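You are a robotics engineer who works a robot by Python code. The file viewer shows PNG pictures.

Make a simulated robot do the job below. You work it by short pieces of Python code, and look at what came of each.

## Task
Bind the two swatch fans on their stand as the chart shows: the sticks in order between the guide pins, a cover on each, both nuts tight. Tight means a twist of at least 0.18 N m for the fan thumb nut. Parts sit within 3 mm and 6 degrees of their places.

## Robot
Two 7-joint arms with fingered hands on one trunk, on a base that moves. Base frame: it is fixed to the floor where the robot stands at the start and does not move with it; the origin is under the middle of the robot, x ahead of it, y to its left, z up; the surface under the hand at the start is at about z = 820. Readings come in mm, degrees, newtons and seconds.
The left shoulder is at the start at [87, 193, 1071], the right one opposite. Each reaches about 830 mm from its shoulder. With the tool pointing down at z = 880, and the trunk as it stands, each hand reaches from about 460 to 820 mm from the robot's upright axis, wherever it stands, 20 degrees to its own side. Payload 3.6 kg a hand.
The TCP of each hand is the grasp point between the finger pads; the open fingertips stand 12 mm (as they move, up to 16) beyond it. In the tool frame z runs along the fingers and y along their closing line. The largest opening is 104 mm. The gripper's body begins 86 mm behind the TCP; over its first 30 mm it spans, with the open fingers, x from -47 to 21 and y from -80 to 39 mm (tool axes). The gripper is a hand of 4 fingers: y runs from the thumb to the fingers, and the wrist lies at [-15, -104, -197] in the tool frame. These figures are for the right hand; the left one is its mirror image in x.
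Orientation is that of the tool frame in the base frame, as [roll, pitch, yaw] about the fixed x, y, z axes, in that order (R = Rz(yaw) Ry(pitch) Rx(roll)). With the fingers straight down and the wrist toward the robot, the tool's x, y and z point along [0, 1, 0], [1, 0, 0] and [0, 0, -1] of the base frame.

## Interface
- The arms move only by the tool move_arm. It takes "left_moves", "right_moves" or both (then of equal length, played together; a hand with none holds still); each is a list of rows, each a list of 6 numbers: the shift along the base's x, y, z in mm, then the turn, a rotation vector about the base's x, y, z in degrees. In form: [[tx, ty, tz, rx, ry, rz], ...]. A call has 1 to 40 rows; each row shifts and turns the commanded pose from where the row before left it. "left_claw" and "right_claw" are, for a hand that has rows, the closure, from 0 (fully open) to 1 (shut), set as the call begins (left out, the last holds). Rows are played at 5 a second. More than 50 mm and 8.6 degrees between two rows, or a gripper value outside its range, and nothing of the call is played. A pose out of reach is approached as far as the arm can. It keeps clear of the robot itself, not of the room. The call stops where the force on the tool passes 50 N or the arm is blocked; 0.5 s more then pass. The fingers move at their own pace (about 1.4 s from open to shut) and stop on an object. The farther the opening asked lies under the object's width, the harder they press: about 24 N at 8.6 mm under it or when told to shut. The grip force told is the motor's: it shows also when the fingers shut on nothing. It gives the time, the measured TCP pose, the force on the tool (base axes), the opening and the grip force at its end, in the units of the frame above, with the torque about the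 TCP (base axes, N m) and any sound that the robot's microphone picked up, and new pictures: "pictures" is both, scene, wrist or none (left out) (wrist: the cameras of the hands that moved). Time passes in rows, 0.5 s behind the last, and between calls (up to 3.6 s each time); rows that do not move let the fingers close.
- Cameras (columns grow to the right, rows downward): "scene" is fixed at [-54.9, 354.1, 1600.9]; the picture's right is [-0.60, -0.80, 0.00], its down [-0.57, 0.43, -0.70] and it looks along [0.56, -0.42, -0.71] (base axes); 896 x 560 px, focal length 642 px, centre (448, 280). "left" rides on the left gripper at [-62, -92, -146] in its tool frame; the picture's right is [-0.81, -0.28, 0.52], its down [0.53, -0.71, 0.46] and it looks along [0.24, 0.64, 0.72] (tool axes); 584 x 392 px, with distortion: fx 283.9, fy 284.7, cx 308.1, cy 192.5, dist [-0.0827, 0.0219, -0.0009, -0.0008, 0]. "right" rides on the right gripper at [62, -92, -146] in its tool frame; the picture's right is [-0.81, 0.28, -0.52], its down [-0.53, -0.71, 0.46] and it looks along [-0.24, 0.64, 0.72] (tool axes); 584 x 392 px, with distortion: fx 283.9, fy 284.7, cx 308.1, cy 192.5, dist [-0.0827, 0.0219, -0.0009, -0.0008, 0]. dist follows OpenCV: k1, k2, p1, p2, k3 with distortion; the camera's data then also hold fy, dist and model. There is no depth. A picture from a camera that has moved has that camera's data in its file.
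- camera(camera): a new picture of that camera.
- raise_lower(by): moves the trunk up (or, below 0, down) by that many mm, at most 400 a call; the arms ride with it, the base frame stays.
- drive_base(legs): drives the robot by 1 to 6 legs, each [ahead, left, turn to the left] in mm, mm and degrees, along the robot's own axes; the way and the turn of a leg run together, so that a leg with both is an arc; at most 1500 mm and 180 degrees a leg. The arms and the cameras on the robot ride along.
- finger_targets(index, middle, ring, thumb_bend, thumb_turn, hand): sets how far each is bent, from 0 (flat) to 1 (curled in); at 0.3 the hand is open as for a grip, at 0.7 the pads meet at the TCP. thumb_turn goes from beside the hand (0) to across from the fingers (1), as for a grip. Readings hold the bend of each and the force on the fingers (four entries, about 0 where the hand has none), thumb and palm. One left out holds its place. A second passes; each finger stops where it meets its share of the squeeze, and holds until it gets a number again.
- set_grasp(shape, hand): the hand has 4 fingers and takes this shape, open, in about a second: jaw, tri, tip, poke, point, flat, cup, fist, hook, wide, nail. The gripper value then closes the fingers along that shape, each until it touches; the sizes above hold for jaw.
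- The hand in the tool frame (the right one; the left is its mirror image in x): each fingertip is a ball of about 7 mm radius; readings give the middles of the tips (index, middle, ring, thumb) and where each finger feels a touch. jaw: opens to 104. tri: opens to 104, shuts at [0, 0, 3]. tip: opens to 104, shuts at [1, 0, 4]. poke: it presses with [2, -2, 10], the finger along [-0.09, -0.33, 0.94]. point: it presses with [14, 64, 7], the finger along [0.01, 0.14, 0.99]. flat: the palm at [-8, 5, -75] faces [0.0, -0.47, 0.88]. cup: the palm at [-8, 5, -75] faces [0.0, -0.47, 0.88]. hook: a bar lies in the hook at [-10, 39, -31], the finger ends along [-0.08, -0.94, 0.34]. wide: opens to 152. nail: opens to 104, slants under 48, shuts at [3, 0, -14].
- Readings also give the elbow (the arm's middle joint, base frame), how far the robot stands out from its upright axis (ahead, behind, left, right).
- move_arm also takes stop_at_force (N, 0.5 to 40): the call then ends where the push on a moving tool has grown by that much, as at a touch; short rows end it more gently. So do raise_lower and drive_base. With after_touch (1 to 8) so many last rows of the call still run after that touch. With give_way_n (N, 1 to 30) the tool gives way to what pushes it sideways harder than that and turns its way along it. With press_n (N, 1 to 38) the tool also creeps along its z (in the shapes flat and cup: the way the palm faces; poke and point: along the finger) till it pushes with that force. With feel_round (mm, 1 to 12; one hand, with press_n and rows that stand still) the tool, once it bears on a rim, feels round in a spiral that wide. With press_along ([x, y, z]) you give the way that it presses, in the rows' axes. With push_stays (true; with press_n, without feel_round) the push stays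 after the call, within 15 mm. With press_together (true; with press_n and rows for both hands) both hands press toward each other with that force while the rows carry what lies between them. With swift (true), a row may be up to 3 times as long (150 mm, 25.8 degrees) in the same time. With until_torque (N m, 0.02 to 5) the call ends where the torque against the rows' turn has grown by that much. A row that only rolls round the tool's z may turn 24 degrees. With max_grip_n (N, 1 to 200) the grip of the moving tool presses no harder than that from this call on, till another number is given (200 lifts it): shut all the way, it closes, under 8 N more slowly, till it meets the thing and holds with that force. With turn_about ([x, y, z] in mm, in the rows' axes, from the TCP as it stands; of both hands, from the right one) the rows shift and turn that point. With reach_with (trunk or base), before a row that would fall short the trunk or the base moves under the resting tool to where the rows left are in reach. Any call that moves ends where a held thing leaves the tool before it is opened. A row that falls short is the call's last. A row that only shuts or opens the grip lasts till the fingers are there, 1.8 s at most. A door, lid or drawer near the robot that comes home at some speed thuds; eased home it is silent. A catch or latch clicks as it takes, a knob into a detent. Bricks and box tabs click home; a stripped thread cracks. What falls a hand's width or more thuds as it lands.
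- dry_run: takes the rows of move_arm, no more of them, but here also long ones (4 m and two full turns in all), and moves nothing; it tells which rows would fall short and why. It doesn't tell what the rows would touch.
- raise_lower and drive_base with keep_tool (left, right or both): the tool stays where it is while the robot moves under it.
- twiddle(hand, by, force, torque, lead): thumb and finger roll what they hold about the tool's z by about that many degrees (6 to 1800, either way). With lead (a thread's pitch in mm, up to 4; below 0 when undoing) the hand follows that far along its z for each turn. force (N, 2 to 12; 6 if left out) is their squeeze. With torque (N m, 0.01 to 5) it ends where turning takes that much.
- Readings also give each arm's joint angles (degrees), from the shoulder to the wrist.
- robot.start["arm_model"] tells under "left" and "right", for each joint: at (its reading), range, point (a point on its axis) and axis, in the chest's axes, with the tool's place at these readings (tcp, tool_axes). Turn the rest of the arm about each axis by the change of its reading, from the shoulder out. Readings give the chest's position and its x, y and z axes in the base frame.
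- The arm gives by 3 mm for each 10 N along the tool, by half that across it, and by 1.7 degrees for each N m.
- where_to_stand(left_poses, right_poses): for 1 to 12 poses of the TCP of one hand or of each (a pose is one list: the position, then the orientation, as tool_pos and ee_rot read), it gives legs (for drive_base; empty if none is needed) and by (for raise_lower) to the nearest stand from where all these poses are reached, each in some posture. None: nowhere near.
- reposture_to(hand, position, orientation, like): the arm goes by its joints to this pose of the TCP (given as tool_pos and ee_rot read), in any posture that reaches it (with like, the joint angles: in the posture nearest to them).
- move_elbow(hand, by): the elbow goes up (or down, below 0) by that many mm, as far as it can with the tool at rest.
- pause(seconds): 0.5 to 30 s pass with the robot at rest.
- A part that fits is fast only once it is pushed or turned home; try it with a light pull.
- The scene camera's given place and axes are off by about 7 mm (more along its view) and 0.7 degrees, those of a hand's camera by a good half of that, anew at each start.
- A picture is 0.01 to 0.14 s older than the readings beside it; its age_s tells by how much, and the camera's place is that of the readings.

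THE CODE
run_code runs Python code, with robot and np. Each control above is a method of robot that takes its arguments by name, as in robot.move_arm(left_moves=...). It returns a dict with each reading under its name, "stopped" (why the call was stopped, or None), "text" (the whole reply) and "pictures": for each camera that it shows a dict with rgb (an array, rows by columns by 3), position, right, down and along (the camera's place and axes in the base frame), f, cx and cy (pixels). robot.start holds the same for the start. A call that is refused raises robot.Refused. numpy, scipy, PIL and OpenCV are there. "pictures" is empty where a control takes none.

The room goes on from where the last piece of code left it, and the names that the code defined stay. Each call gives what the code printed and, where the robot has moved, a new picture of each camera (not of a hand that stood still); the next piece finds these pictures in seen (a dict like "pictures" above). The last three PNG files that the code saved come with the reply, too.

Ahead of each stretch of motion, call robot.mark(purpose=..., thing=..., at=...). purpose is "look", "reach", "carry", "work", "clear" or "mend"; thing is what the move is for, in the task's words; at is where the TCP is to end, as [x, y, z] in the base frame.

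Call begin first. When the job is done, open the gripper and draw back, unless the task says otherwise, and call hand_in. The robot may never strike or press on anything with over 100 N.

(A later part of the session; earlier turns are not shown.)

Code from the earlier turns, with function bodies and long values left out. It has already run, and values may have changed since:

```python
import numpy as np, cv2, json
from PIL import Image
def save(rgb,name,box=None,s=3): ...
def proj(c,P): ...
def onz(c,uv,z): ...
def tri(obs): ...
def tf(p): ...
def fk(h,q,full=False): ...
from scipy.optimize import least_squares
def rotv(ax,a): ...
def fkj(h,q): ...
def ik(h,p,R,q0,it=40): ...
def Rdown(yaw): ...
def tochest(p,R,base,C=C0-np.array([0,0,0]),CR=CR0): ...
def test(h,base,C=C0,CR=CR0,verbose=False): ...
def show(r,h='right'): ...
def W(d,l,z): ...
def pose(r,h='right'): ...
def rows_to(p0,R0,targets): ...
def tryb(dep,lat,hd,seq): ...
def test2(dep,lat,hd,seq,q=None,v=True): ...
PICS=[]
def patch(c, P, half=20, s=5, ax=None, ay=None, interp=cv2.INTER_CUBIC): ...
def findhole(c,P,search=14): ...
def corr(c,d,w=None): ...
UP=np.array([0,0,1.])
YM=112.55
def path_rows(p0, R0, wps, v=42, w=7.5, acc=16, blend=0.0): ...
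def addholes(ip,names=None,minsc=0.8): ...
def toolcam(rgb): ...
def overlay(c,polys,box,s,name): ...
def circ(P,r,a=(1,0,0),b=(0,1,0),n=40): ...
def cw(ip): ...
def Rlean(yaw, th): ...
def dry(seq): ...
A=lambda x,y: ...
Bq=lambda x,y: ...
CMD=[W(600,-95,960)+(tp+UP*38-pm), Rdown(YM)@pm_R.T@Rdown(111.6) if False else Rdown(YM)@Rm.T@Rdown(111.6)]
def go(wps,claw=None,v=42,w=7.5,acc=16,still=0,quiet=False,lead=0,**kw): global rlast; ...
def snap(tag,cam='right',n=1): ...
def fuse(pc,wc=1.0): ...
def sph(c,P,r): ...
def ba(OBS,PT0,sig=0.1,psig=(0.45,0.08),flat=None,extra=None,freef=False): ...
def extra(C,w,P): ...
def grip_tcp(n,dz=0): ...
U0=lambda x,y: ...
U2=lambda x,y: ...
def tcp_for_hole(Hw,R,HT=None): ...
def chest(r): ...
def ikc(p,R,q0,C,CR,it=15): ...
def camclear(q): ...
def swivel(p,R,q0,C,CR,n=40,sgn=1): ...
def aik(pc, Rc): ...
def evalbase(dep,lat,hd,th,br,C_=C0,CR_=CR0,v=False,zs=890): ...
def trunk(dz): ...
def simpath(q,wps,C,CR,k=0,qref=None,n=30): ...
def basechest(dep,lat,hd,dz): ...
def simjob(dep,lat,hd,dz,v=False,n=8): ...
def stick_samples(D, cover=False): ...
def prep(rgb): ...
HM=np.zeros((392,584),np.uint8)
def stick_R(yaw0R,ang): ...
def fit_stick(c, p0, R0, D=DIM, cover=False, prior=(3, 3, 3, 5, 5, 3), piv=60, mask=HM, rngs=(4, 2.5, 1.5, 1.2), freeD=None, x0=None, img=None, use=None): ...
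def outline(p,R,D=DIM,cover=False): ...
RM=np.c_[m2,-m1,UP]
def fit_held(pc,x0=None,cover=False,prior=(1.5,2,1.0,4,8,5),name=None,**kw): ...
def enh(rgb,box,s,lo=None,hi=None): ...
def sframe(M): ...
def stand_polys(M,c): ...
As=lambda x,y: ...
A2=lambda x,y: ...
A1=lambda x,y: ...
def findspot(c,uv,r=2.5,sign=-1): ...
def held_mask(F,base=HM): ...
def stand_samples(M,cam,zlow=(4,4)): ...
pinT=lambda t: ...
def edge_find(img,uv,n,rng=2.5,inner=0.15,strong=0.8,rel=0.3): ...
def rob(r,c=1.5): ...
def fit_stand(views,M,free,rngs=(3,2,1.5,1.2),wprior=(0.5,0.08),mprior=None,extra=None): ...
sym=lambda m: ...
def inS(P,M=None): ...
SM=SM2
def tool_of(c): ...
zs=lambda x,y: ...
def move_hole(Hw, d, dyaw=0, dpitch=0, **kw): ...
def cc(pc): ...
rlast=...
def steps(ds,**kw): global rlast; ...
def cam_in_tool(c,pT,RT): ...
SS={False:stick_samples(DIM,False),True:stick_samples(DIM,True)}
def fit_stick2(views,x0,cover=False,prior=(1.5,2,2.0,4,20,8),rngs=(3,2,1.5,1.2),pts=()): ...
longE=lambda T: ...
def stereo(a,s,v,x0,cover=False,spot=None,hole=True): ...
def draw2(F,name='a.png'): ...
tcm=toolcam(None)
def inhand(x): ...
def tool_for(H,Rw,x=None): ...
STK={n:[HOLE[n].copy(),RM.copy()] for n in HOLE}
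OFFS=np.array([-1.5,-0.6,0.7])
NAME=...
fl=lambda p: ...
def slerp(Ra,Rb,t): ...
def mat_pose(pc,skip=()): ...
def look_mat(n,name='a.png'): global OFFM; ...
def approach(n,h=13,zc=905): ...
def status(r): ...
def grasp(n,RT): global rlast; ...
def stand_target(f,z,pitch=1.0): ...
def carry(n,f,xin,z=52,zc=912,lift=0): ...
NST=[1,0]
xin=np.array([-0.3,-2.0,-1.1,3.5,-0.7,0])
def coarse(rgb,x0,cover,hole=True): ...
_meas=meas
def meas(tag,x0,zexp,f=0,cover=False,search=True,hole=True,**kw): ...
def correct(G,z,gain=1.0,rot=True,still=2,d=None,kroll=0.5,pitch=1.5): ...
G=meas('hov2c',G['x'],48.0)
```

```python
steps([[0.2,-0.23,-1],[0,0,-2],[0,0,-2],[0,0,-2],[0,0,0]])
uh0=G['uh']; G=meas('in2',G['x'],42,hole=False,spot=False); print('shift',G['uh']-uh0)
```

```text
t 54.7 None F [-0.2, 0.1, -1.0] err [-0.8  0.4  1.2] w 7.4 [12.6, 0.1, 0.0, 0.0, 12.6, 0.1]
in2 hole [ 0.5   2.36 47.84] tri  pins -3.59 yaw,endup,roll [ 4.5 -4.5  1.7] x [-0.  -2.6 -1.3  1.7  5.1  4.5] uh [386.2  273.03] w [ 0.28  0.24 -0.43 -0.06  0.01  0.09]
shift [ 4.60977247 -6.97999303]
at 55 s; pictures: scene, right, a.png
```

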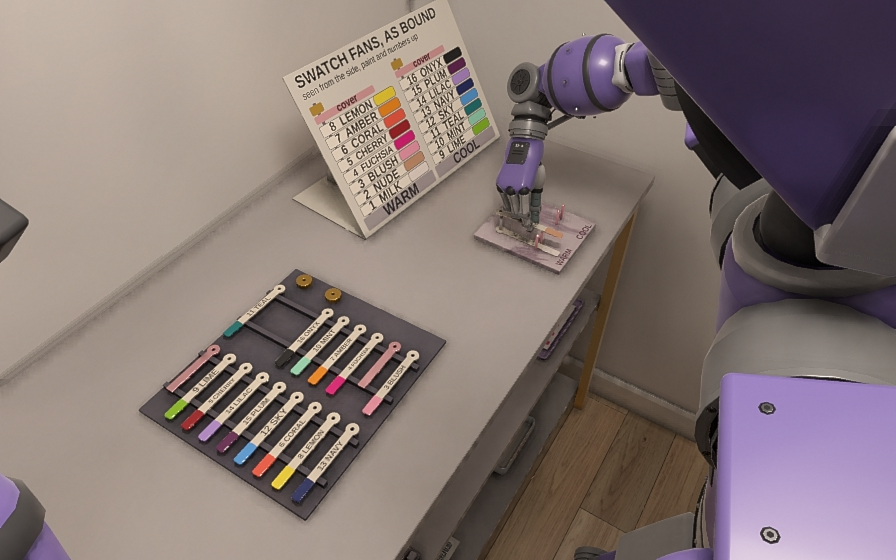

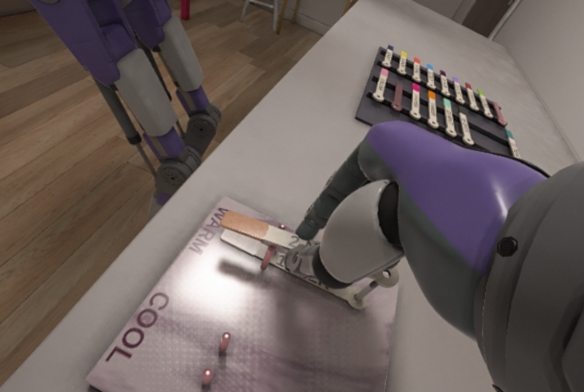

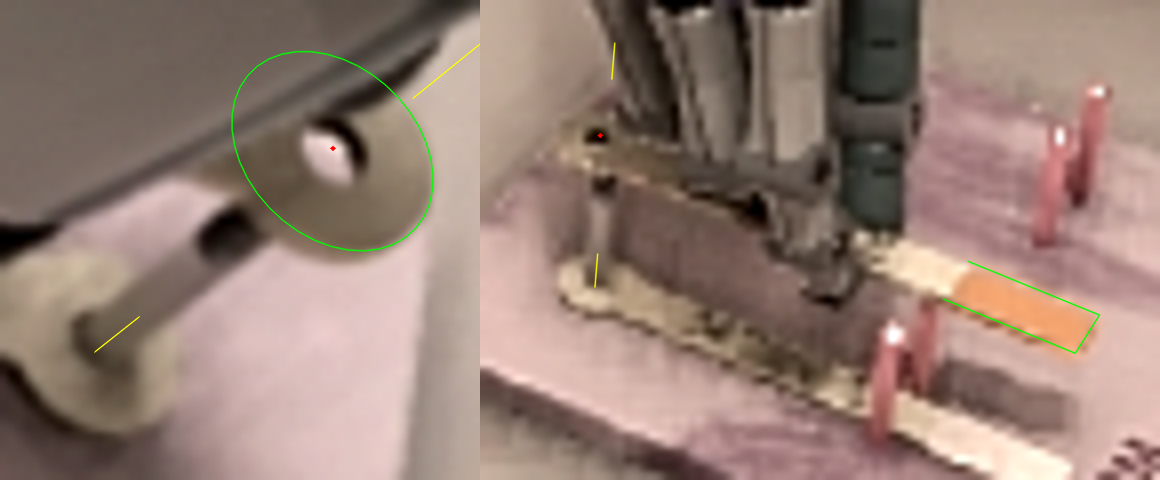

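```python
def track(ref,img,box):
    x0,y0,x1,y1=box; f=lambda im:(lambda g:g-cv2.GaussianBlur(g,(0,0),3))(cv2.GaussianBlur(np.log(im.astype(np.float32).mean(2)+10),(0,0),0.7))
    A=cv2.resize(f(ref)[y0:y1,x0:x1],None,fx=8,fy=8,interpolation=cv2.INTER_CUBIC); Bm=cv2.resize(f(img)[y0-7:y1+7,x0-7:x1+7],None,fx=8,fy=8,interpolation=cv2.INTER_CUBIC)
    m=cv2.matchTemplate(Bm,A,cv2.TM_CCOEFF_NORMED); _,sc,_,loc=cv2.minMaxLoc(m); return np.round(np.array(loc)/8-7,2),round(sc,2)
sel=[pc for pc in PICS if pc['cam']=='right' and pc['tag'] in ('grip1','lift1','stand1','stand2','hover1','hover2','hover3','hover3c','hover3d','in1','mend1','in2','down1','grip2','lift2','hov2','hov2b','hov2c')]
ref=[pc for pc in sel if pc['tag']=='hover1'][-1]['c']['rgb']
for pc in sel:
    im=pc['c']['rgb']; print(pc['tag'],'thumb tip',track(ref,im,(288,253,306,274)),'thumb band',track(ref,im,(312,252,345,288)),'index',track(ref,im,(300,214,318,236)),'index mid',track(ref,im,(316,190,335,212)),pc['tips'][[0,3]].tolist() if 'tips' in pc else '')
L=[[pc for pc in sel if pc['tag']==t][-1] for t in ('lift2','hov2','hov2c','in2')]
ims=[enh(pc['c']['rgb'],(275,195,345,300),5,10,170) for pc in L]; Image.fromarray(np.hstack(ims)).save('a.png')
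print(rlast['text'])
```

```text
grip1 thumb tip (array([-1.12,  1.5 ]), 0.64) thumb band (array([-0.25, -1.25]), 0.91) index (array([ 7., -2.]), 0.47) index mid (array([ 1.25, -2.  ]), 0.83) [[0.8, 9.4, 3.4], [0.0, -11.5, 2.0]]
lift1 thumb tip (array([-1.  ,  1.38]), 0.61) thumb band (array([ 0.  , -0.88]), 0.96) index (array([-0.25,  0.5 ]), 0.72) index mid (array([ 1.25, -1.88]), 0.85) [[0.8, 9.4, 3.4], [0.0, -11.5, 2.0]]
stand1 thumb tip (array([-7.  , -0.75]), 0.29) thumb band (array([7.  , 6.38]), 0.09) index (array([-7. ,  5.5]), 0.29) index mid (array([-1.12, -7.  ]), 0.24) [[0.8, 9.4, 3.4], [0.7, -12.5, 3.5]]
stand1 thumb tip (array([-1.12,  0.  ]), 0.91) thumb band (array([-0.25, -1.25]), 0.99) index (array([0.  , 0.25]), 0.98) index mid (array([-0.12, -0.12]), 0.97) [[0.8, 9.4, 3.4], [0.7, -12.5, 3.5]]
stand2 thumb tip (array([0., 0.]), 0.99) thumb band (array([0., 0.]), 1.0) index (array([0., 0.]), 0.99) index mid (array([0., 0.]), 0.99) [[1.6, 11.2, 3.6], [-0.5, -12.4, 2.5]]
hover1 thumb tip (array([0., 0.]), 1.0) thumb band (array([0., 0.]), 1.0) index (array([0., 0.]), 1.0) index mid (array([0., 0.]), 1.0) [[1.6, 11.2, 3.6], [-0.5, -12.4, 2.5]]
hover2 thumb tip (array([0., 0.]), 0.99) thumb band (array([0., 0.]), 0.99) index (array([0., 0.]), 1.0) index mid (array([0., 0.]), 1.0) [[1.6, 11.2, 3.6], [-0.5, -12.4, 2.5]]
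hover3 thumb tip (array([0., 0.]), 0.99) thumb band (array([0., 0.]), 0.99) index (array([0., 0.]), 1.0) index mid (array([0., 0.]), 1.0) [[1.6, 11.2, 3.6], [-0.5, -12.4, 2.5]]
hover3c thumb tip (array([-0.12,  0.25]), 0.99) thumb band (array([0.  , 0.12]), 0.99) index (array([0., 0.]), 1.0) index mid (array([0., 0.]), 1.0) [[1.6, 11.2, 3.6], [-0.5, -12.4, 2.5]]
hover3d thumb tip (array([-0.75,  1.5 ]), 0.98) thumb band (array([-0.25,  0.75]), 0.99) index (array([0.12, 0.12]), 0.98) index mid (array([ 0.25, -0.25]), 0.99) [[1.1, 9.1, 4.7], [-0.2, -12.5, 1.2]]
hover3d thumb tip (array([-0.75,  1.5 ]), 0.98) thumb band (array([-0.25,  0.75]), 0.99) index (array([0.12, 0.12]), 0.98) index mid (array([ 0.25, -0.25]), 0.99) [[1.1, 9.1, 4.7], [-0.2, -12.5, 1.2]]
in1 thumb tip (array([-1.75,  0.  ]), 0.95) thumb band (array([-0.75, -0.25]), 0.98) index (array([ 0.12, -0.25]), 0.98) index mid (array([ 0.38, -0.75]), 0.99) [[0.5, 11.1, 4.6], [1.1, -12.2, 3.3]]
in1 thumb tip (array([-1.62,  0.  ]), 0.95) thumb band (array([-0.75, -0.25]), 0.98) index (array([ 0.12, -0.25]), 0.98) index mid (array([ 0.38, -0.75]), 0.99) [[0.5, 11.1, 4.6], [1.1, -12.2, 3.3]]
mend1 thumb tip (array([-0.12, -0.88]), 0.98) thumb band (array([-0.25,  0.  ]), 0.98) index (array([0.25, 0.  ]), 0.98) index mid (array([ 0.62, -0.88]), 0.97) [[1.1, 9.3, 4.3], [0.9, -11.3, 2.2]]
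mend1 thumb tip (array([-0.12, -0.88]), 0.98) thumb band (array([-0.25,  0.  ]), 0.98) index (array([0.25, 0.  ]), 0.98) index mid (array([ 0.62, -0.88]), 0.97) [[1.1, 9.3, 4.3], [0.9, -11.3, 2.2]]
in2 thumb tip (array([-0.25, -0.88]), 0.97) thumb band (array([-0.25,  0.  ]), 0.97) index (array([0.25, 0.  ]), 0.97) index mid (array([ 0.62, -0.88]), 0.97) [[1.1, 9.3, 4.3], [0.9, -11.3, 2.2]]
down1 thumb tip (array([-0.5 , -0.75]), 0.84) thumb band (array([-0.38,  0.12]), 0.98) index (array([ 0.25, -0.12]), 0.87) index mid (array([ 0.5 , -0.62]), 0.98) [[0.6, 10.9, 2.8], [0.9, -11.3, 2.2]]
grip2 thumb tip (array([ 0.25, -3.12]), 0.66) thumb band (array([ 0.5 , -5.62]), 0.85) index (array([ 7. , -4.5]), 0.42) index mid (array([-1.,  0.]), 0.54) [[1.8, 11.8, 4.2], [-0.9, -8.8, 3.7]]
lift2 thumb tip (array([-0.25, -3.  ]), 0.58) thumb band (array([ 0.25, -4.5 ]), 0.9) index (array([ 7.  , -5.12]), 0.42) index mid (array([ 1.5, -4. ]), 0.86) [[0.9, 12.1, 4.6], [-0.6, -9.9, 2.2]]
hov2 thumb tip (array([-1.62, -5.38]), 0.9) thumb band (array([-1.  , -4.25]), 0.95) index (array([ 0.25, -2.  ]), 0.96) index mid (array([ 0.25, -2.25]), 0.97) [[0.9, 12.1, 4.6], [2.1, -9.5, 2.5]]
hov2 thumb tip (array([-1.62, -5.38]), 0.9) thumb band (array([-1.  , -4.25]), 0.95) index (array([ 0.25, -2.  ]), 0.96) index mid (array([ 0.25, -2.25]), 0.97) [[0.9, 12.1, 4.6], [2.1, -9.5, 2.5]]
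hov2b thumb tip (array([-1.  , -5.12]), 0.84) thumb band (array([-0.62, -4.62]), 0.94) index (array([ 0.25, -2.  ]), 0.97) index mid (array([ 0.12, -2.12]), 0.95) [[0.9, 10.3, 4.3], [2.1, -9.5, 2.5]]
hov2c thumb tip (array([-1.  , -4.88]), 0.84) thumb band (array([-0.5, -4.5]), 0.95) index (array([ 0.25, -2.  ]), 0.97) index mid (array([ 0.12, -2.12]), 0.95) [[0.9, 10.3, 4.3], [0.9, -10.7, 2.9]]
in2 thumb tip (array([-0.12, -4.75]), 0.75) thumb band (array([-0.12, -4.62]), 0.93) index (array([ 0.12, -1.75]), 0.98) index mid (array([ 0.12, -2.  ]), 0.96) [[0.9, 10.3, 4.3], [0.9, -10.7, 2.9]]
t: 54.7
left_tool_pos: [232.9, 493.9, 1272.1]
left_ee_rot: [179.8, 0.0, 125.6]
left_ft_force: [-0.4, 0.1, -0.1]
left_wrist_torque: [0.01, 0.01, -0.01]
left_width: 103.5
left_grasp_force: 0.1
left_shape: jaw
left_bend: [0.3, 0.3, 0.3, 0.3, 0.97]
left_finger forces: [0.0, 0.0, 0.0, 0.0, 0.1, 0.0]
left_fingertips: [[-6.1, 57.8, 3.1], [11.1, 58.9, 4.1], [28.2, 60.5, 0.2], [-0.1, -59.1, 2.3]]
left_joint angles: [92.7, 50.1, -23.6, 101.5, 61.7, -114.4, 26.4]
left_elbow: [-27.8, 443.3, 1235.5]
right_tool_pos: [548.0, -264.4, 875.3]
right_ee_rot: [177.1, -15.6, -155.3]
right_ft_force: [-0.2, 0.1, -1.0]
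right_wrist_torque: [-0.04, -0.01, -0.02]
right_width: 7.4
right_grasp_force: 13.6
right_shape: tip
right_bend: [0.67, 1.0, 1.0, 0.69, 1.0]
right_finger forces: [12.6, 0.1, 0.0, 0.0, 12.6, 0.1]
right_fingertips: [[0.9, 10.3, 4.3], [-8.3, -1.6, -59.1], [-24.5, -3.4, -65.7], [0.9, -10.7, 2.9]]
right_touch: [[0.1, 7.2, 3.8], -, -, [0.6, -4.7, 3.1]]
right_joint angles: [62.0, 74.9, -72.8, 55.5, 132.8, -86.4, -106.7]
right_elbow: [401.2, -372.5, 1190.3]
right joints allow a turn about the tool's z of: [70.0, -80.0]
trunk travel left (down, up): [-485.0, 51.0]
robot x, y, heading: [16.3, -47.5, 36.3]
stands out: [567.0, 260.0, 502.0, 678.0]
chest position: [35.9, -32.7, 1267.4]
chest axes: [[0.7724, 0.5566, -0.306], [-0.5846, 0.8113, 0.0], [0.2482, 0.1789, 0.952]]
at 55 s; pictures: a.png
```

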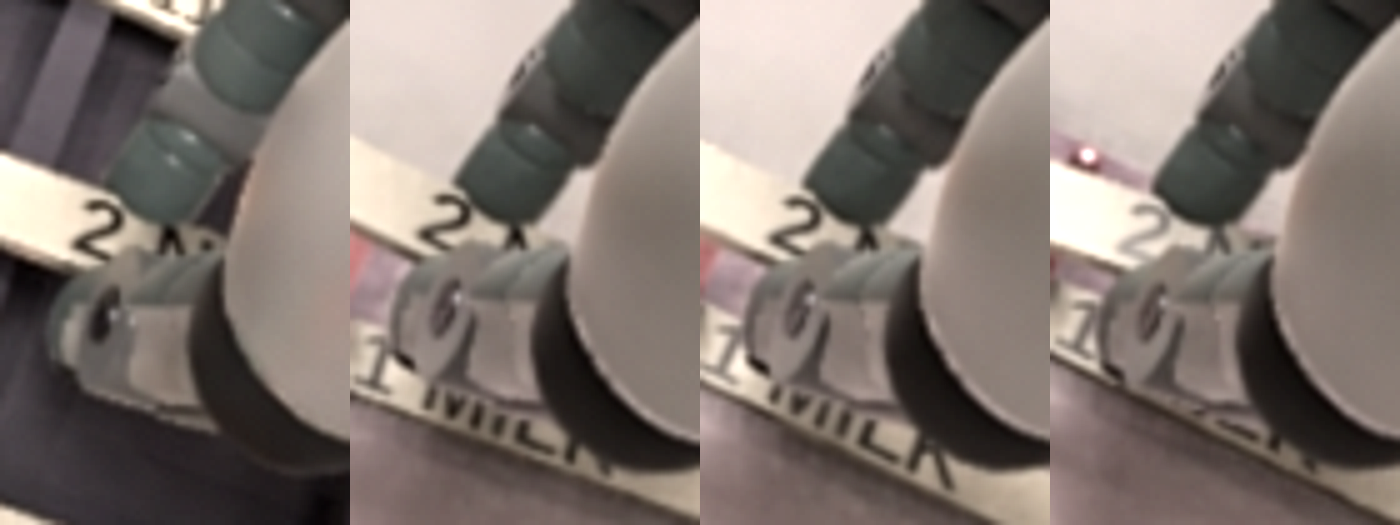

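```python
robot.mark(purpose='mend',thing=NAME['2'],at=fl(CMD[0]))
steps([[-0.3,-1.2,1.0],[-0.2,-1.2,0.5],[0,0,0],[0,0,0]])
G=meas('in2b',G['x'],45,hole=False,spot=False)
```

```text
t 55.6 None F [-0.3, 0.1, 0.0] err [-0.6 -1.8  1.3] w 7.4 [12.7, 0.0, 0.0, 0.1, 12.6, 0.1]
in2b hole [ 0.02 -0.34 43.88] tri  pins -6.17 yaw,endup,roll [4.4 0.7 2.5] x [-0.2 -2.9 -1.9  1.4 -0.1  5.3] uh [382.31 276.44] w [ 0.08  0.94  0.01 -0.03  0.06  0.09]
at 56 s; pictures: scene, right, a.png
```

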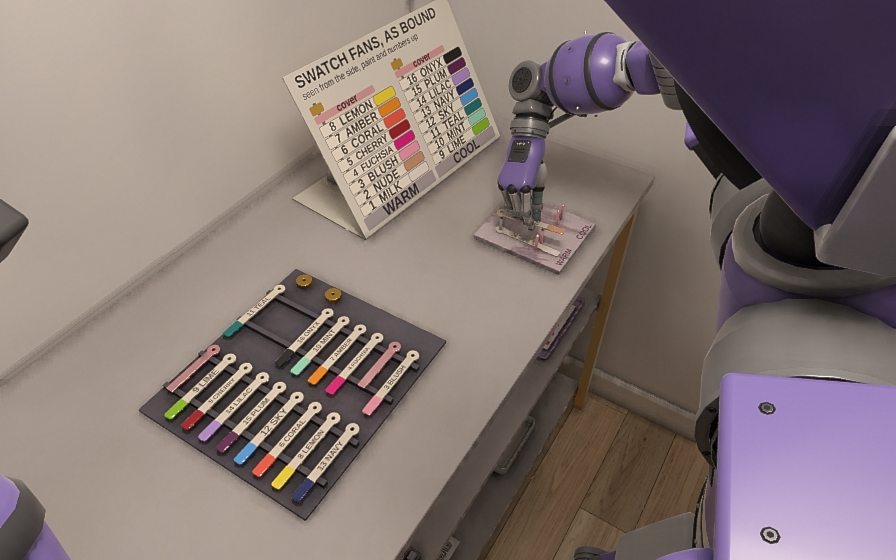

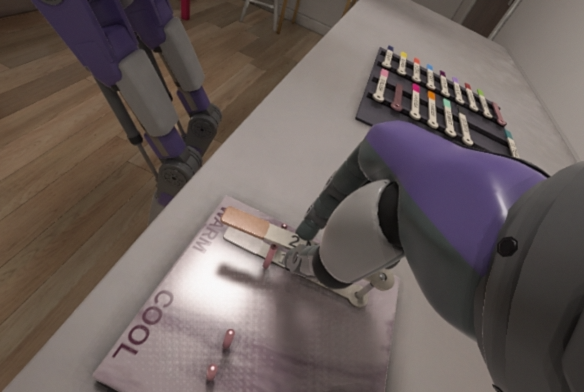

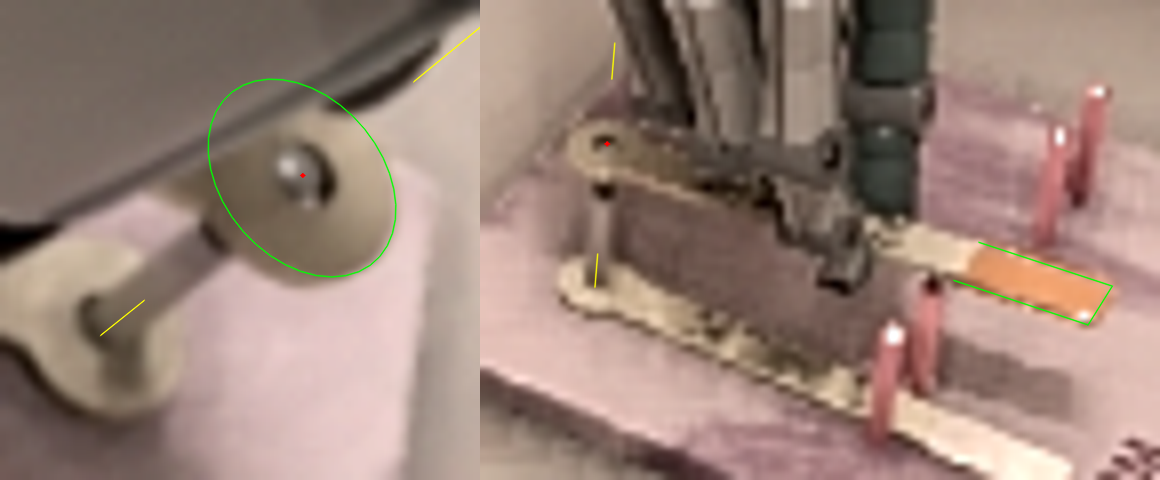

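```python
robot.mark(purpose='carry',thing=NAME['2'],at=fl(CMD[0]-UP*32))
def swing(G,dz,dyaw,d=(0,0),still=1):
    O,s1,s2=sframe(SM); Hc=G['Hw']-OFFS; Rz=rotv(UP,np.radians(dyaw)); sh=d[0]*s1+d[1]*s2
    p=Hc+Rz@(CMD[0]-Hc)+sh+dz*UP
    r=go([(CMD[0]+sh+dz*0.5*UP,CMD[1]),(p,Rz@CMD[1])],v=4,w=2,acc=3,still=still,quiet=True); status(r)
swing(G,-5,-4.4,(0,0.3))
G=meas('in2c',G['x'],39,hole=False,spot=False)
```

```text
t 56.9 None q [59.8, 76.3, -72.3, 57.4, 135.5, -82.8, -104.1] F [0.0, -1.2, 0.5] w 7.4 [12.7, 0.1, 0.0, 0.0, 12.6, 0.0] err [-0.5 -0.2  0.2]
in2c hole [ 0.18  0.23 38.48] tri  pins 0.57 yaw,endup,roll [-0.3  0.7  1.6] x [-0.1 -2.8 -1.7  1.4 -0.1  4.4] uh [382.19 276.46] w [-0.23  0.47  0.27 -0.02 -0.06  0.01]
at 57 s; pictures: scene, right, a.png
```

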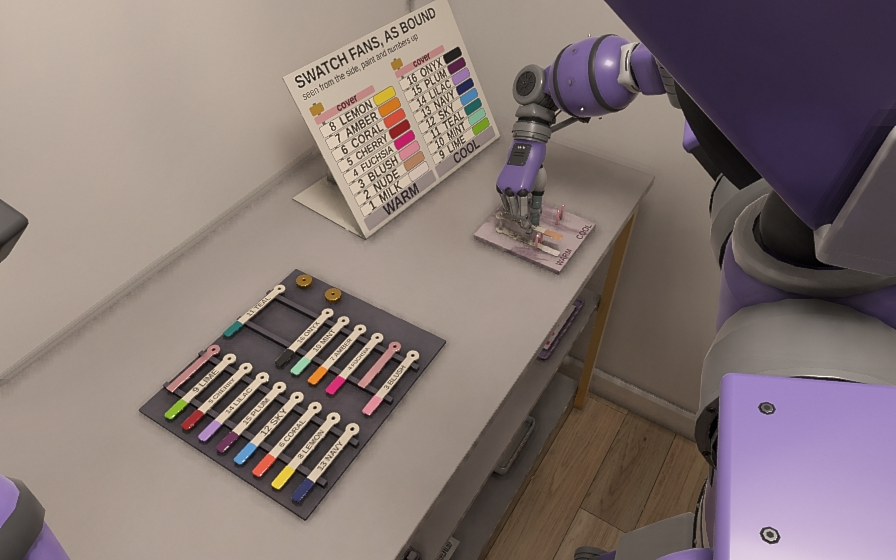

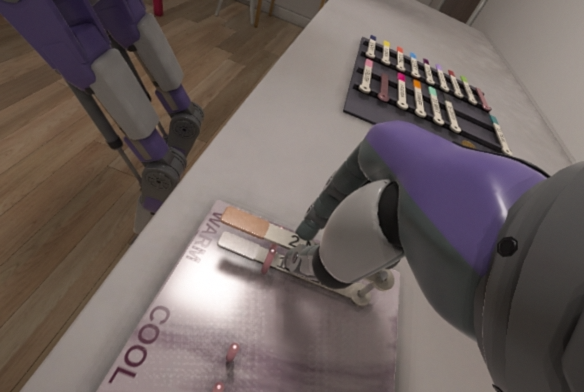

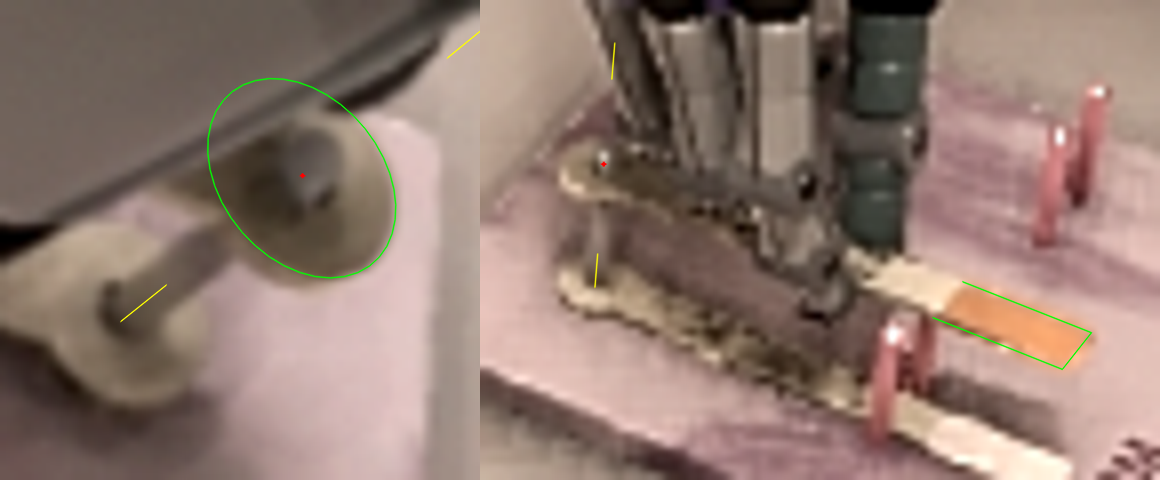

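```python
def lower(G,ztop):
    zp=G['d'][2]+60*G['Rw'][2,0]; O,s1,s2=sframe(SM)
    r=go([(CMD[0]+UP*(ztop-zp)-0.5*(G['d'][0]*s1+(G['d'][1]+G['pin'][1])/2*s2),CMD[1])],v=6,acc=3,quiet=True); status(r)
    a=snap('down',n=2); return a
def release(n,f,up=50):
    robot.mark(purpose='clear',thing=NAME[n],at=fl(CMD[0]+UP*up))
    r=go([(CMD[0]+UP*up,CMD[1])],claw=0.835,lead=1,v=22,acc=9,quiet=True); NST[f]+=1; status(r)
    a=snap('rel',n=2); s=snap('rel','scene',n=3); return a,s
d_=lower(G,13.3); a_,s_=release('2',0)
Image.fromarray(np.vstack([np.hstack([enh(x['c']['rgb'],(200,190,420,320),3) for x in (d_,a_)]),enh(s_['c']['rgb'],(475,200,585,260),12)])).save('a.png')
```

```text
t 58.5 None q [57.9, 72.7, -72.2, 52.5, 135.6, -82.3, -107.0] F [0.9, -0.9, 0.4] w 7.4 [12.7, 0.0, 0.1, 0.0, 12.7, 0.1] err [-2.2  1.2  0.7]
t 61.0 None q [59.7, 79.5, -69.8, 62.0, 134.8, -83.5, -101.2] F [0.2, 0.0, 0.7] w 16.6 [0.0, 0.1, 0.0, 0.0, 0.0, 0.0] err [-3.3  0.1 -0.3]
at 61 s; pictures: scene, right, a.png
```

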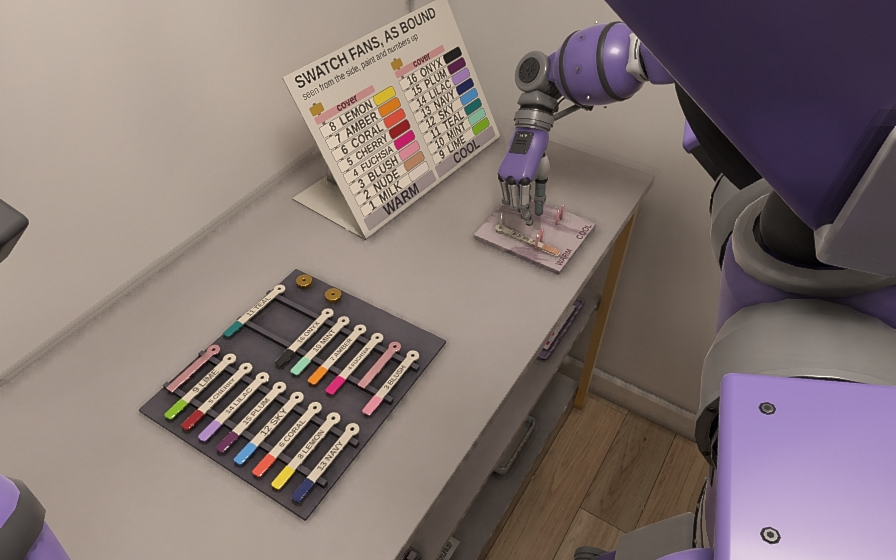

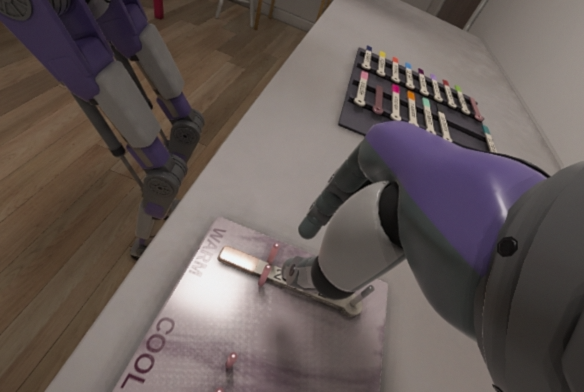

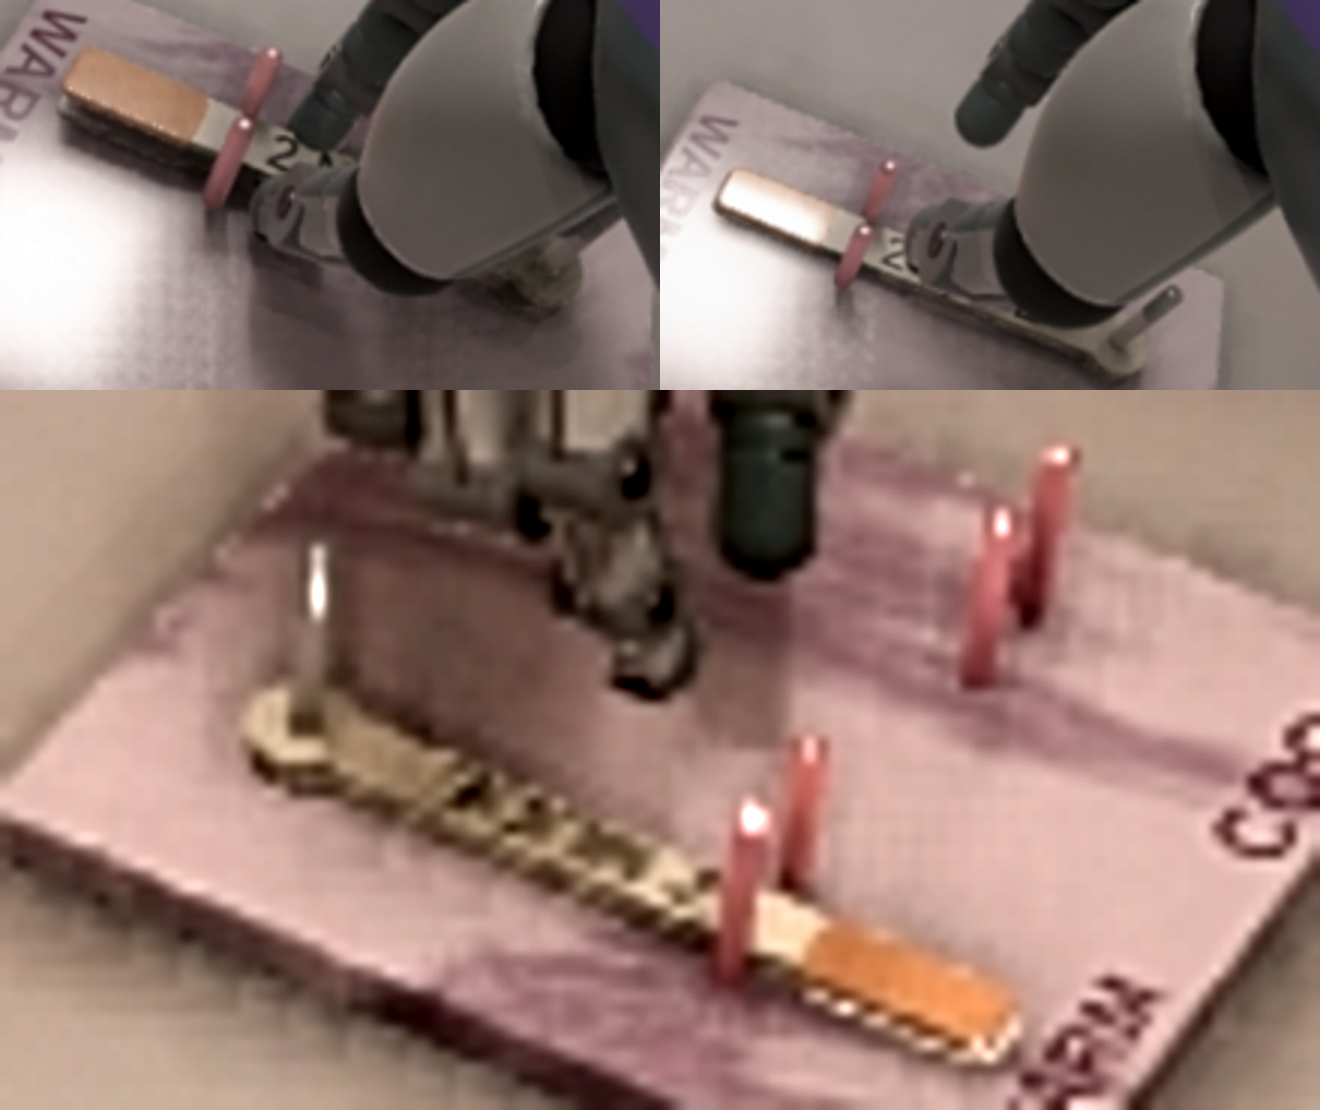

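```python
TH=-7; GD=57.5; RP=Rlean(YM,TH); RT0=RP.T@RM; PP=np.array([0.3,-0.6,3.2]); HT0=PP+RT0@np.array([-GD,0,1.7]); XN=np.array([-0.4,-1.5,-1.1,0,0,1.5])
p_,R_=tool_for(*STK['3']); print(dry([(CMD[0]+UP*10,CMD[1]),(p_+UP*40,R_),(p_,R_)]))
robot.mark(purpose='reach',thing=NAME['3'],at=fl(p_))
r=robot.set_grasp(shape='tri',hand='right'); rlast=r; print(r['right_fingertips'])
r=approach('3'); status(r); print(r['right_fingertips'])
a_=snap('pre3',n=3); save(a_['c']['rgb'],'b.png',(200,170,430,330),5.5)
```

```text
every row is in reach
[[8.3, 55.8, 3.6], [-9.1, 55.9, 4.9], [-25.3, -6.4, -55.9], [0.9, -57.5, 2.4]]
t 65.6 None q [52.0, 45.7, -70.8, 121.7, 7.7, -79.2, 89.2] F [0.1, 0.1, -0.9] w 15.7 [0.0, 0.0, 0.0, 0.0, 0.1, 0.0] err [-2.   0.4  0.2]
[[8.0, 15.5, 4.4], [-9.0, 15.4, 3.3], [-25.3, -6.4, -55.9], [0.4, -16.0, 3.2]]
at 66 s; pictures: scene, right, b.png
```

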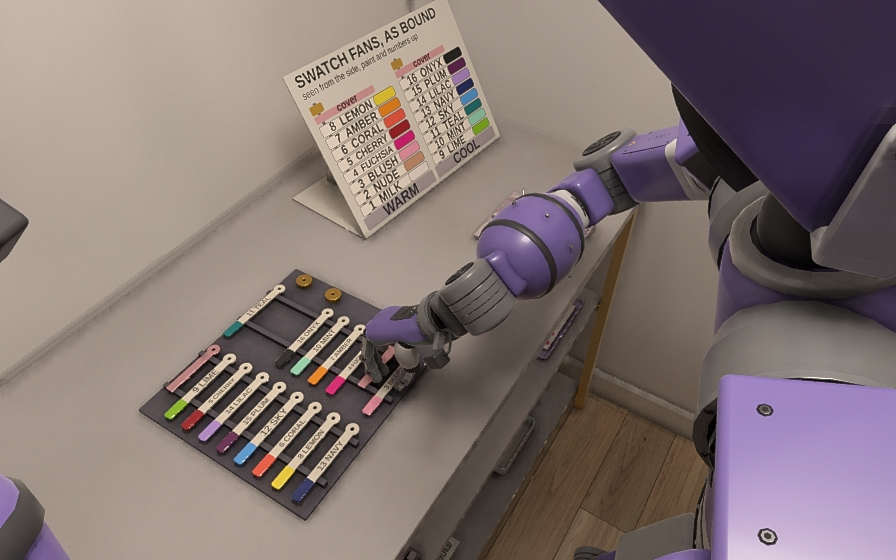

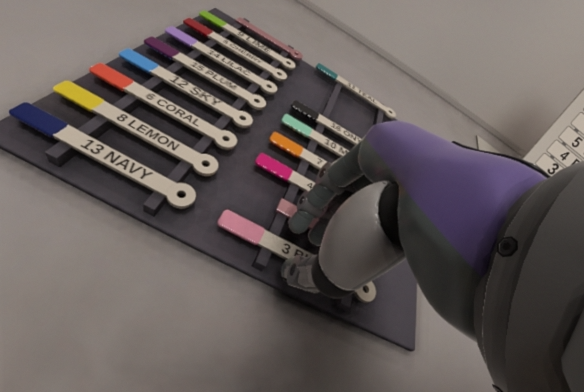

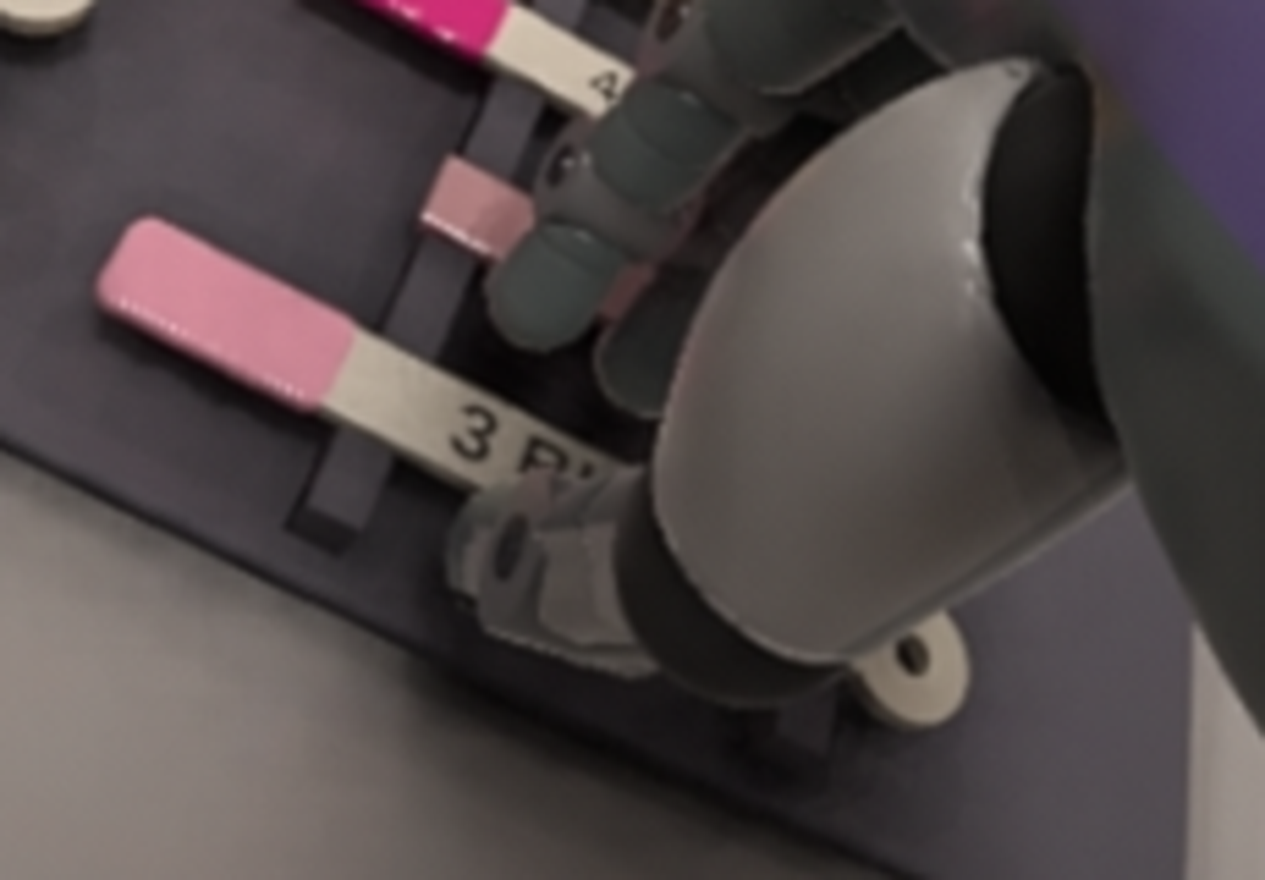

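```python
cv2.fillPoly(HM,[np.array([(283,228),(287,217),(296,196),(320,160),(335,180),(320,248),(300,244),(288,238)],np.int32)],1)
GD=56.5; HT0=PP+RT0@np.array([-GD,0,1.7])
F,RT=look_mat('3','b.png')
GF=12
a_,b_,F=grasp('3',RT)
robot.mark(purpose='carry',thing=NAME['3'],at=fl(W(412,-445,846)))
r=go([(CMD[0]+UP*25,CMD[1])],v=15,acc=8,quiet=True); status(r); print(r['right_fingertips'],r['right_touch'])
c_=snap('lift3',n=3); F=fit_held(c_,coarse(c_['c']['rgb'],F['x'],False),prior=(1.5,3,1,4,8,4)); print(np.round(F['x'],1))
Image.fromarray(np.vstack([np.array(Image.fromarray(x['c']['rgb']).crop((205,190,415,315)).resize((840,500),Image.LANCZOS)) for x in (a_,b_,c_)])).save('a.png')
```

```text
look 3 w [ 0.53  0.29 -0.11 -0.01  0.02 -0.07] 8 stick [ 0.13  0.35  0.65  0.25  0.   -0.  ] rms 0.28 off [-1.54  0.5   0.01]
t 67.5 None q [51.1, 45.9, -70.9, 120.0, 7.5, -77.0, 89.3] F [0.6, -0.1, -0.1] w 7.0 [5.3, 4.7, 0.0, 0.0, 10.0, 0.0] err [-1.6  0.8 -0.4]
at [-0.6 -1.4 -1.8  0.2  0.2  1.2] grip [-0.4 -0.3 -0.9  1.6 -0.2  2.4]
t 68.7 None q [53.7, 47.1, -70.6, 123.4, 10.6, -79.9, 89.0] F [-0.4, -0.6, 0.6] w 5.8 [6.5, 5.8, 0.0, 0.0, 12.3, 0.0] err [ 0.8  0.5 -0.9]
[[9.5, 10.6, 4.6], [-9.4, 9.7, 4.6], [-25.2, -5.0, -66.0], [0.1, -11.8, 2.4]] [[9.4, 5.6, 3.9], [-10.0, 6.6, 3.5], None, [-0.3, -6.5, 3.1]]
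[-0.4 -0.  -0.8  1.9  0.8  3.6]
at 69 s; pictures: scene, right, b.png, a.png
```

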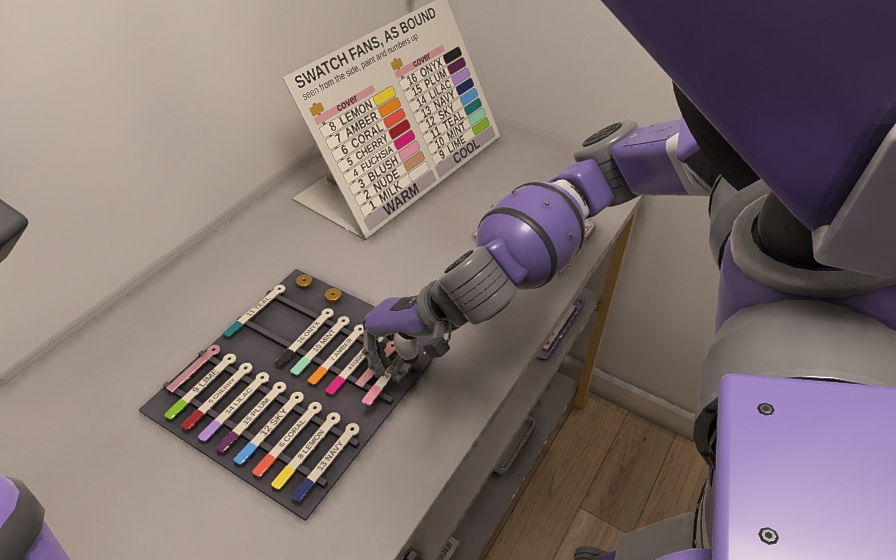

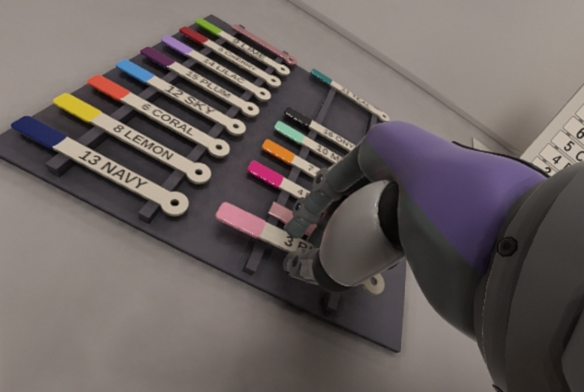

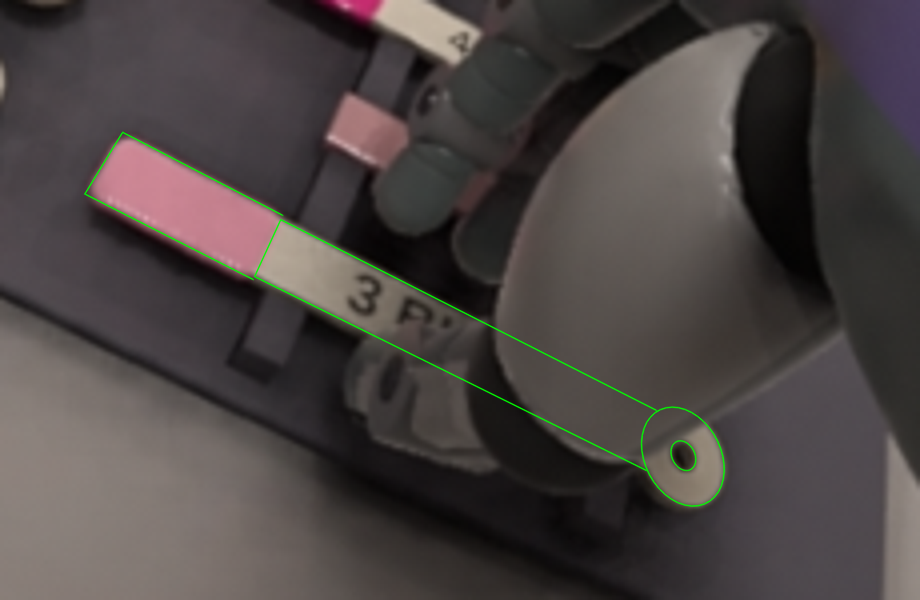

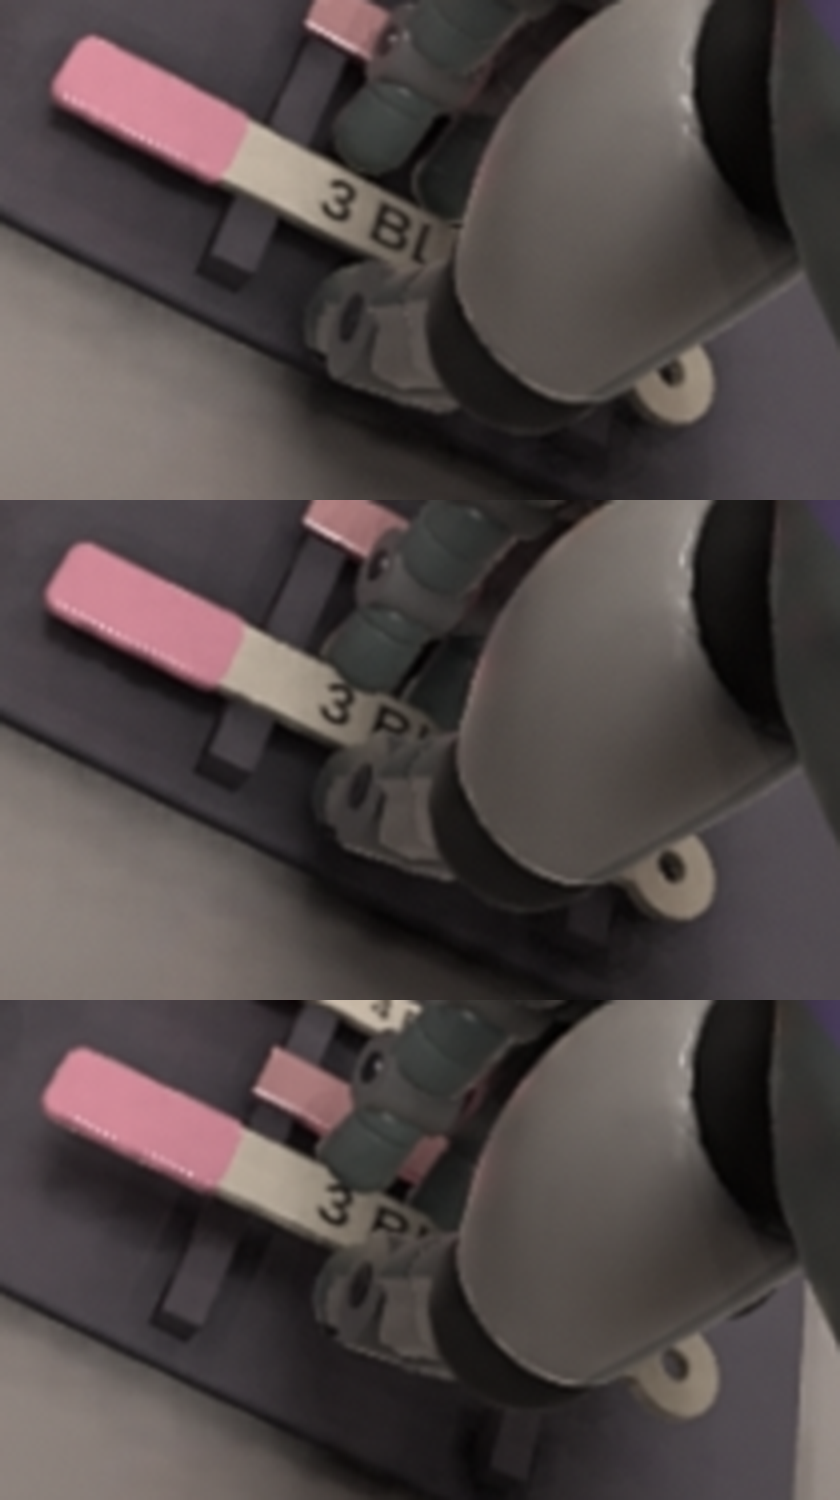

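```python
import inspect
def fit_stick(c,p0,R0,D=None,cover=False,prior=(3,3,3,5,5,3),piv=60,mask=None,rngs=(4,2.5,1.5,1.2),x0=None,img=None,use=None):
    mask=HM if mask is None else mask
    img=prep(c['rgb']) if img is None else img; x=np.zeros(6) if x0 is None else np.array(x0,float); pv=np.array([piv,0,-1.5]); P,N,T=SS[cover]
    def world(x,P): return p0+R0@(pv+x[:3])+(P-pv)@stick_R(R0,x[3:6]).T
    for rng in rngs:
        uv=proj(c,world(x,P)); tg=proj(c,world(x,P+0.2*np.cross([0,0,1],N)))-uv; n=np.c_[tg[:,1],-tg[:,0]]; n/=np.linalg.norm(n,axis=1)[:,None]
        n*=np.sign(((proj(c,world(x,P+0.2*N))-uv)*n).sum(1))[:,None]
        H,Wd=img.shape[:2]; ok=(uv[:,0]>4)&(uv[:,0]<Wd-5)&(uv[:,1]>4)&(uv[:,1]<H-5)
        ui=np.clip(np.round(uv).astype(int),0,[Wd-1,H-1]); ok&=mask[ui[:,1],ui[:,0]]==0
        if use is not None: ok&=~np.isin(T,use)
        off=np.full(len(P),np.nan); st=np.zeros(len(P))
        for sel,rr in ((ok&(T!='hole'),rng),(ok&(T=='hole'),min(rng,2.0))):
            if sel.any(): off[sel],st[sel]=edge_find(img,uv[sel],n[sel],rr)
        ok&=~np.isnan(off); tgt=uv+n*np.nan_to_num(off)[:,None]
        wt=np.clip(st/15,0.3,1)*np.where(longE(T),np.where(P[:,1]>0,0.25,0.5),1)/0.25
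        g=lambda x:((proj(c,world(x,P[ok]))-tgt[ok])*n[ok]).sum(1)
        x=least_squares(lambda x:np.r_[rob(g(x)*wt[ok]),x/np.array(prior)],x).x
    res=g(x)
    return dict(x=x,p=world(x,np.zeros((1,3)))[0],R=stick_R(R0,x[3:6]),res={str(t):(int((T[ok]==t).sum()),round(float(np.median(res[T[ok]==t])),2)) for t in np.unique(T[ok])},rms=float(np.sqrt(np.mean(np.clip(res,-1,1)**2))),cover=cover)
xin=F['x']+np.array([0,-0.4,-0.6,0,0,0])
r=carry('3',0,xin,z=51); status(r)
G=meas('hov3',xin,51,verbose=True); draw2(G,'b.png')
```

```text
t 72.3 None q [57.6, 82.8, -71.8, 66.5, 140.2, -75.4, -107.3] F [-0.3, 0.7, 0.0] w 5.8 [6.8, 5.3, 0.0, 0.1, 12.2, 0.1] err [-1.1 -0.4  1.2]
hov3 hole [-0.42 -1.   52.22] tri (array([-0.91, -1.37, 51.54]), array([0.28, 0.28])) pins 0.41 yaw,endup,roll [-1.1 -0.7  1.1] x [-1.  -0.2 -2.7  1.   2.8  5.1] uh [371.92 282.22] w [-0.46  0.81 -0.37  0.03  0.07 -0.01]
[{'cap01': (8, -0.04), 'far': (27, -0.11), 'pin00': (8, -0.4), 'pin01': (20, -0.1), 'pin10': (19, -0.22), 'shank0': (14, -0.02)}] [{'end': (11, 0.4), 'hole': (13, 0.14), 'paint+1': (24, 0.37), 'paint-1': (24, 0.04), 'ring': (17, 0.15), 'side+1': (19, 0.33), 'side-1': (11, -0.11), 'start': (11, 0.09)}, {'end': (11, -0.33), 'paint+1': (24, -0.07), 'paint-1': (24, 0.17), 'side+1': (12, -0.07), 'side-1': (12, 0.25)}]
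at 72 s; pictures: scene, right, a.png, b.png
```

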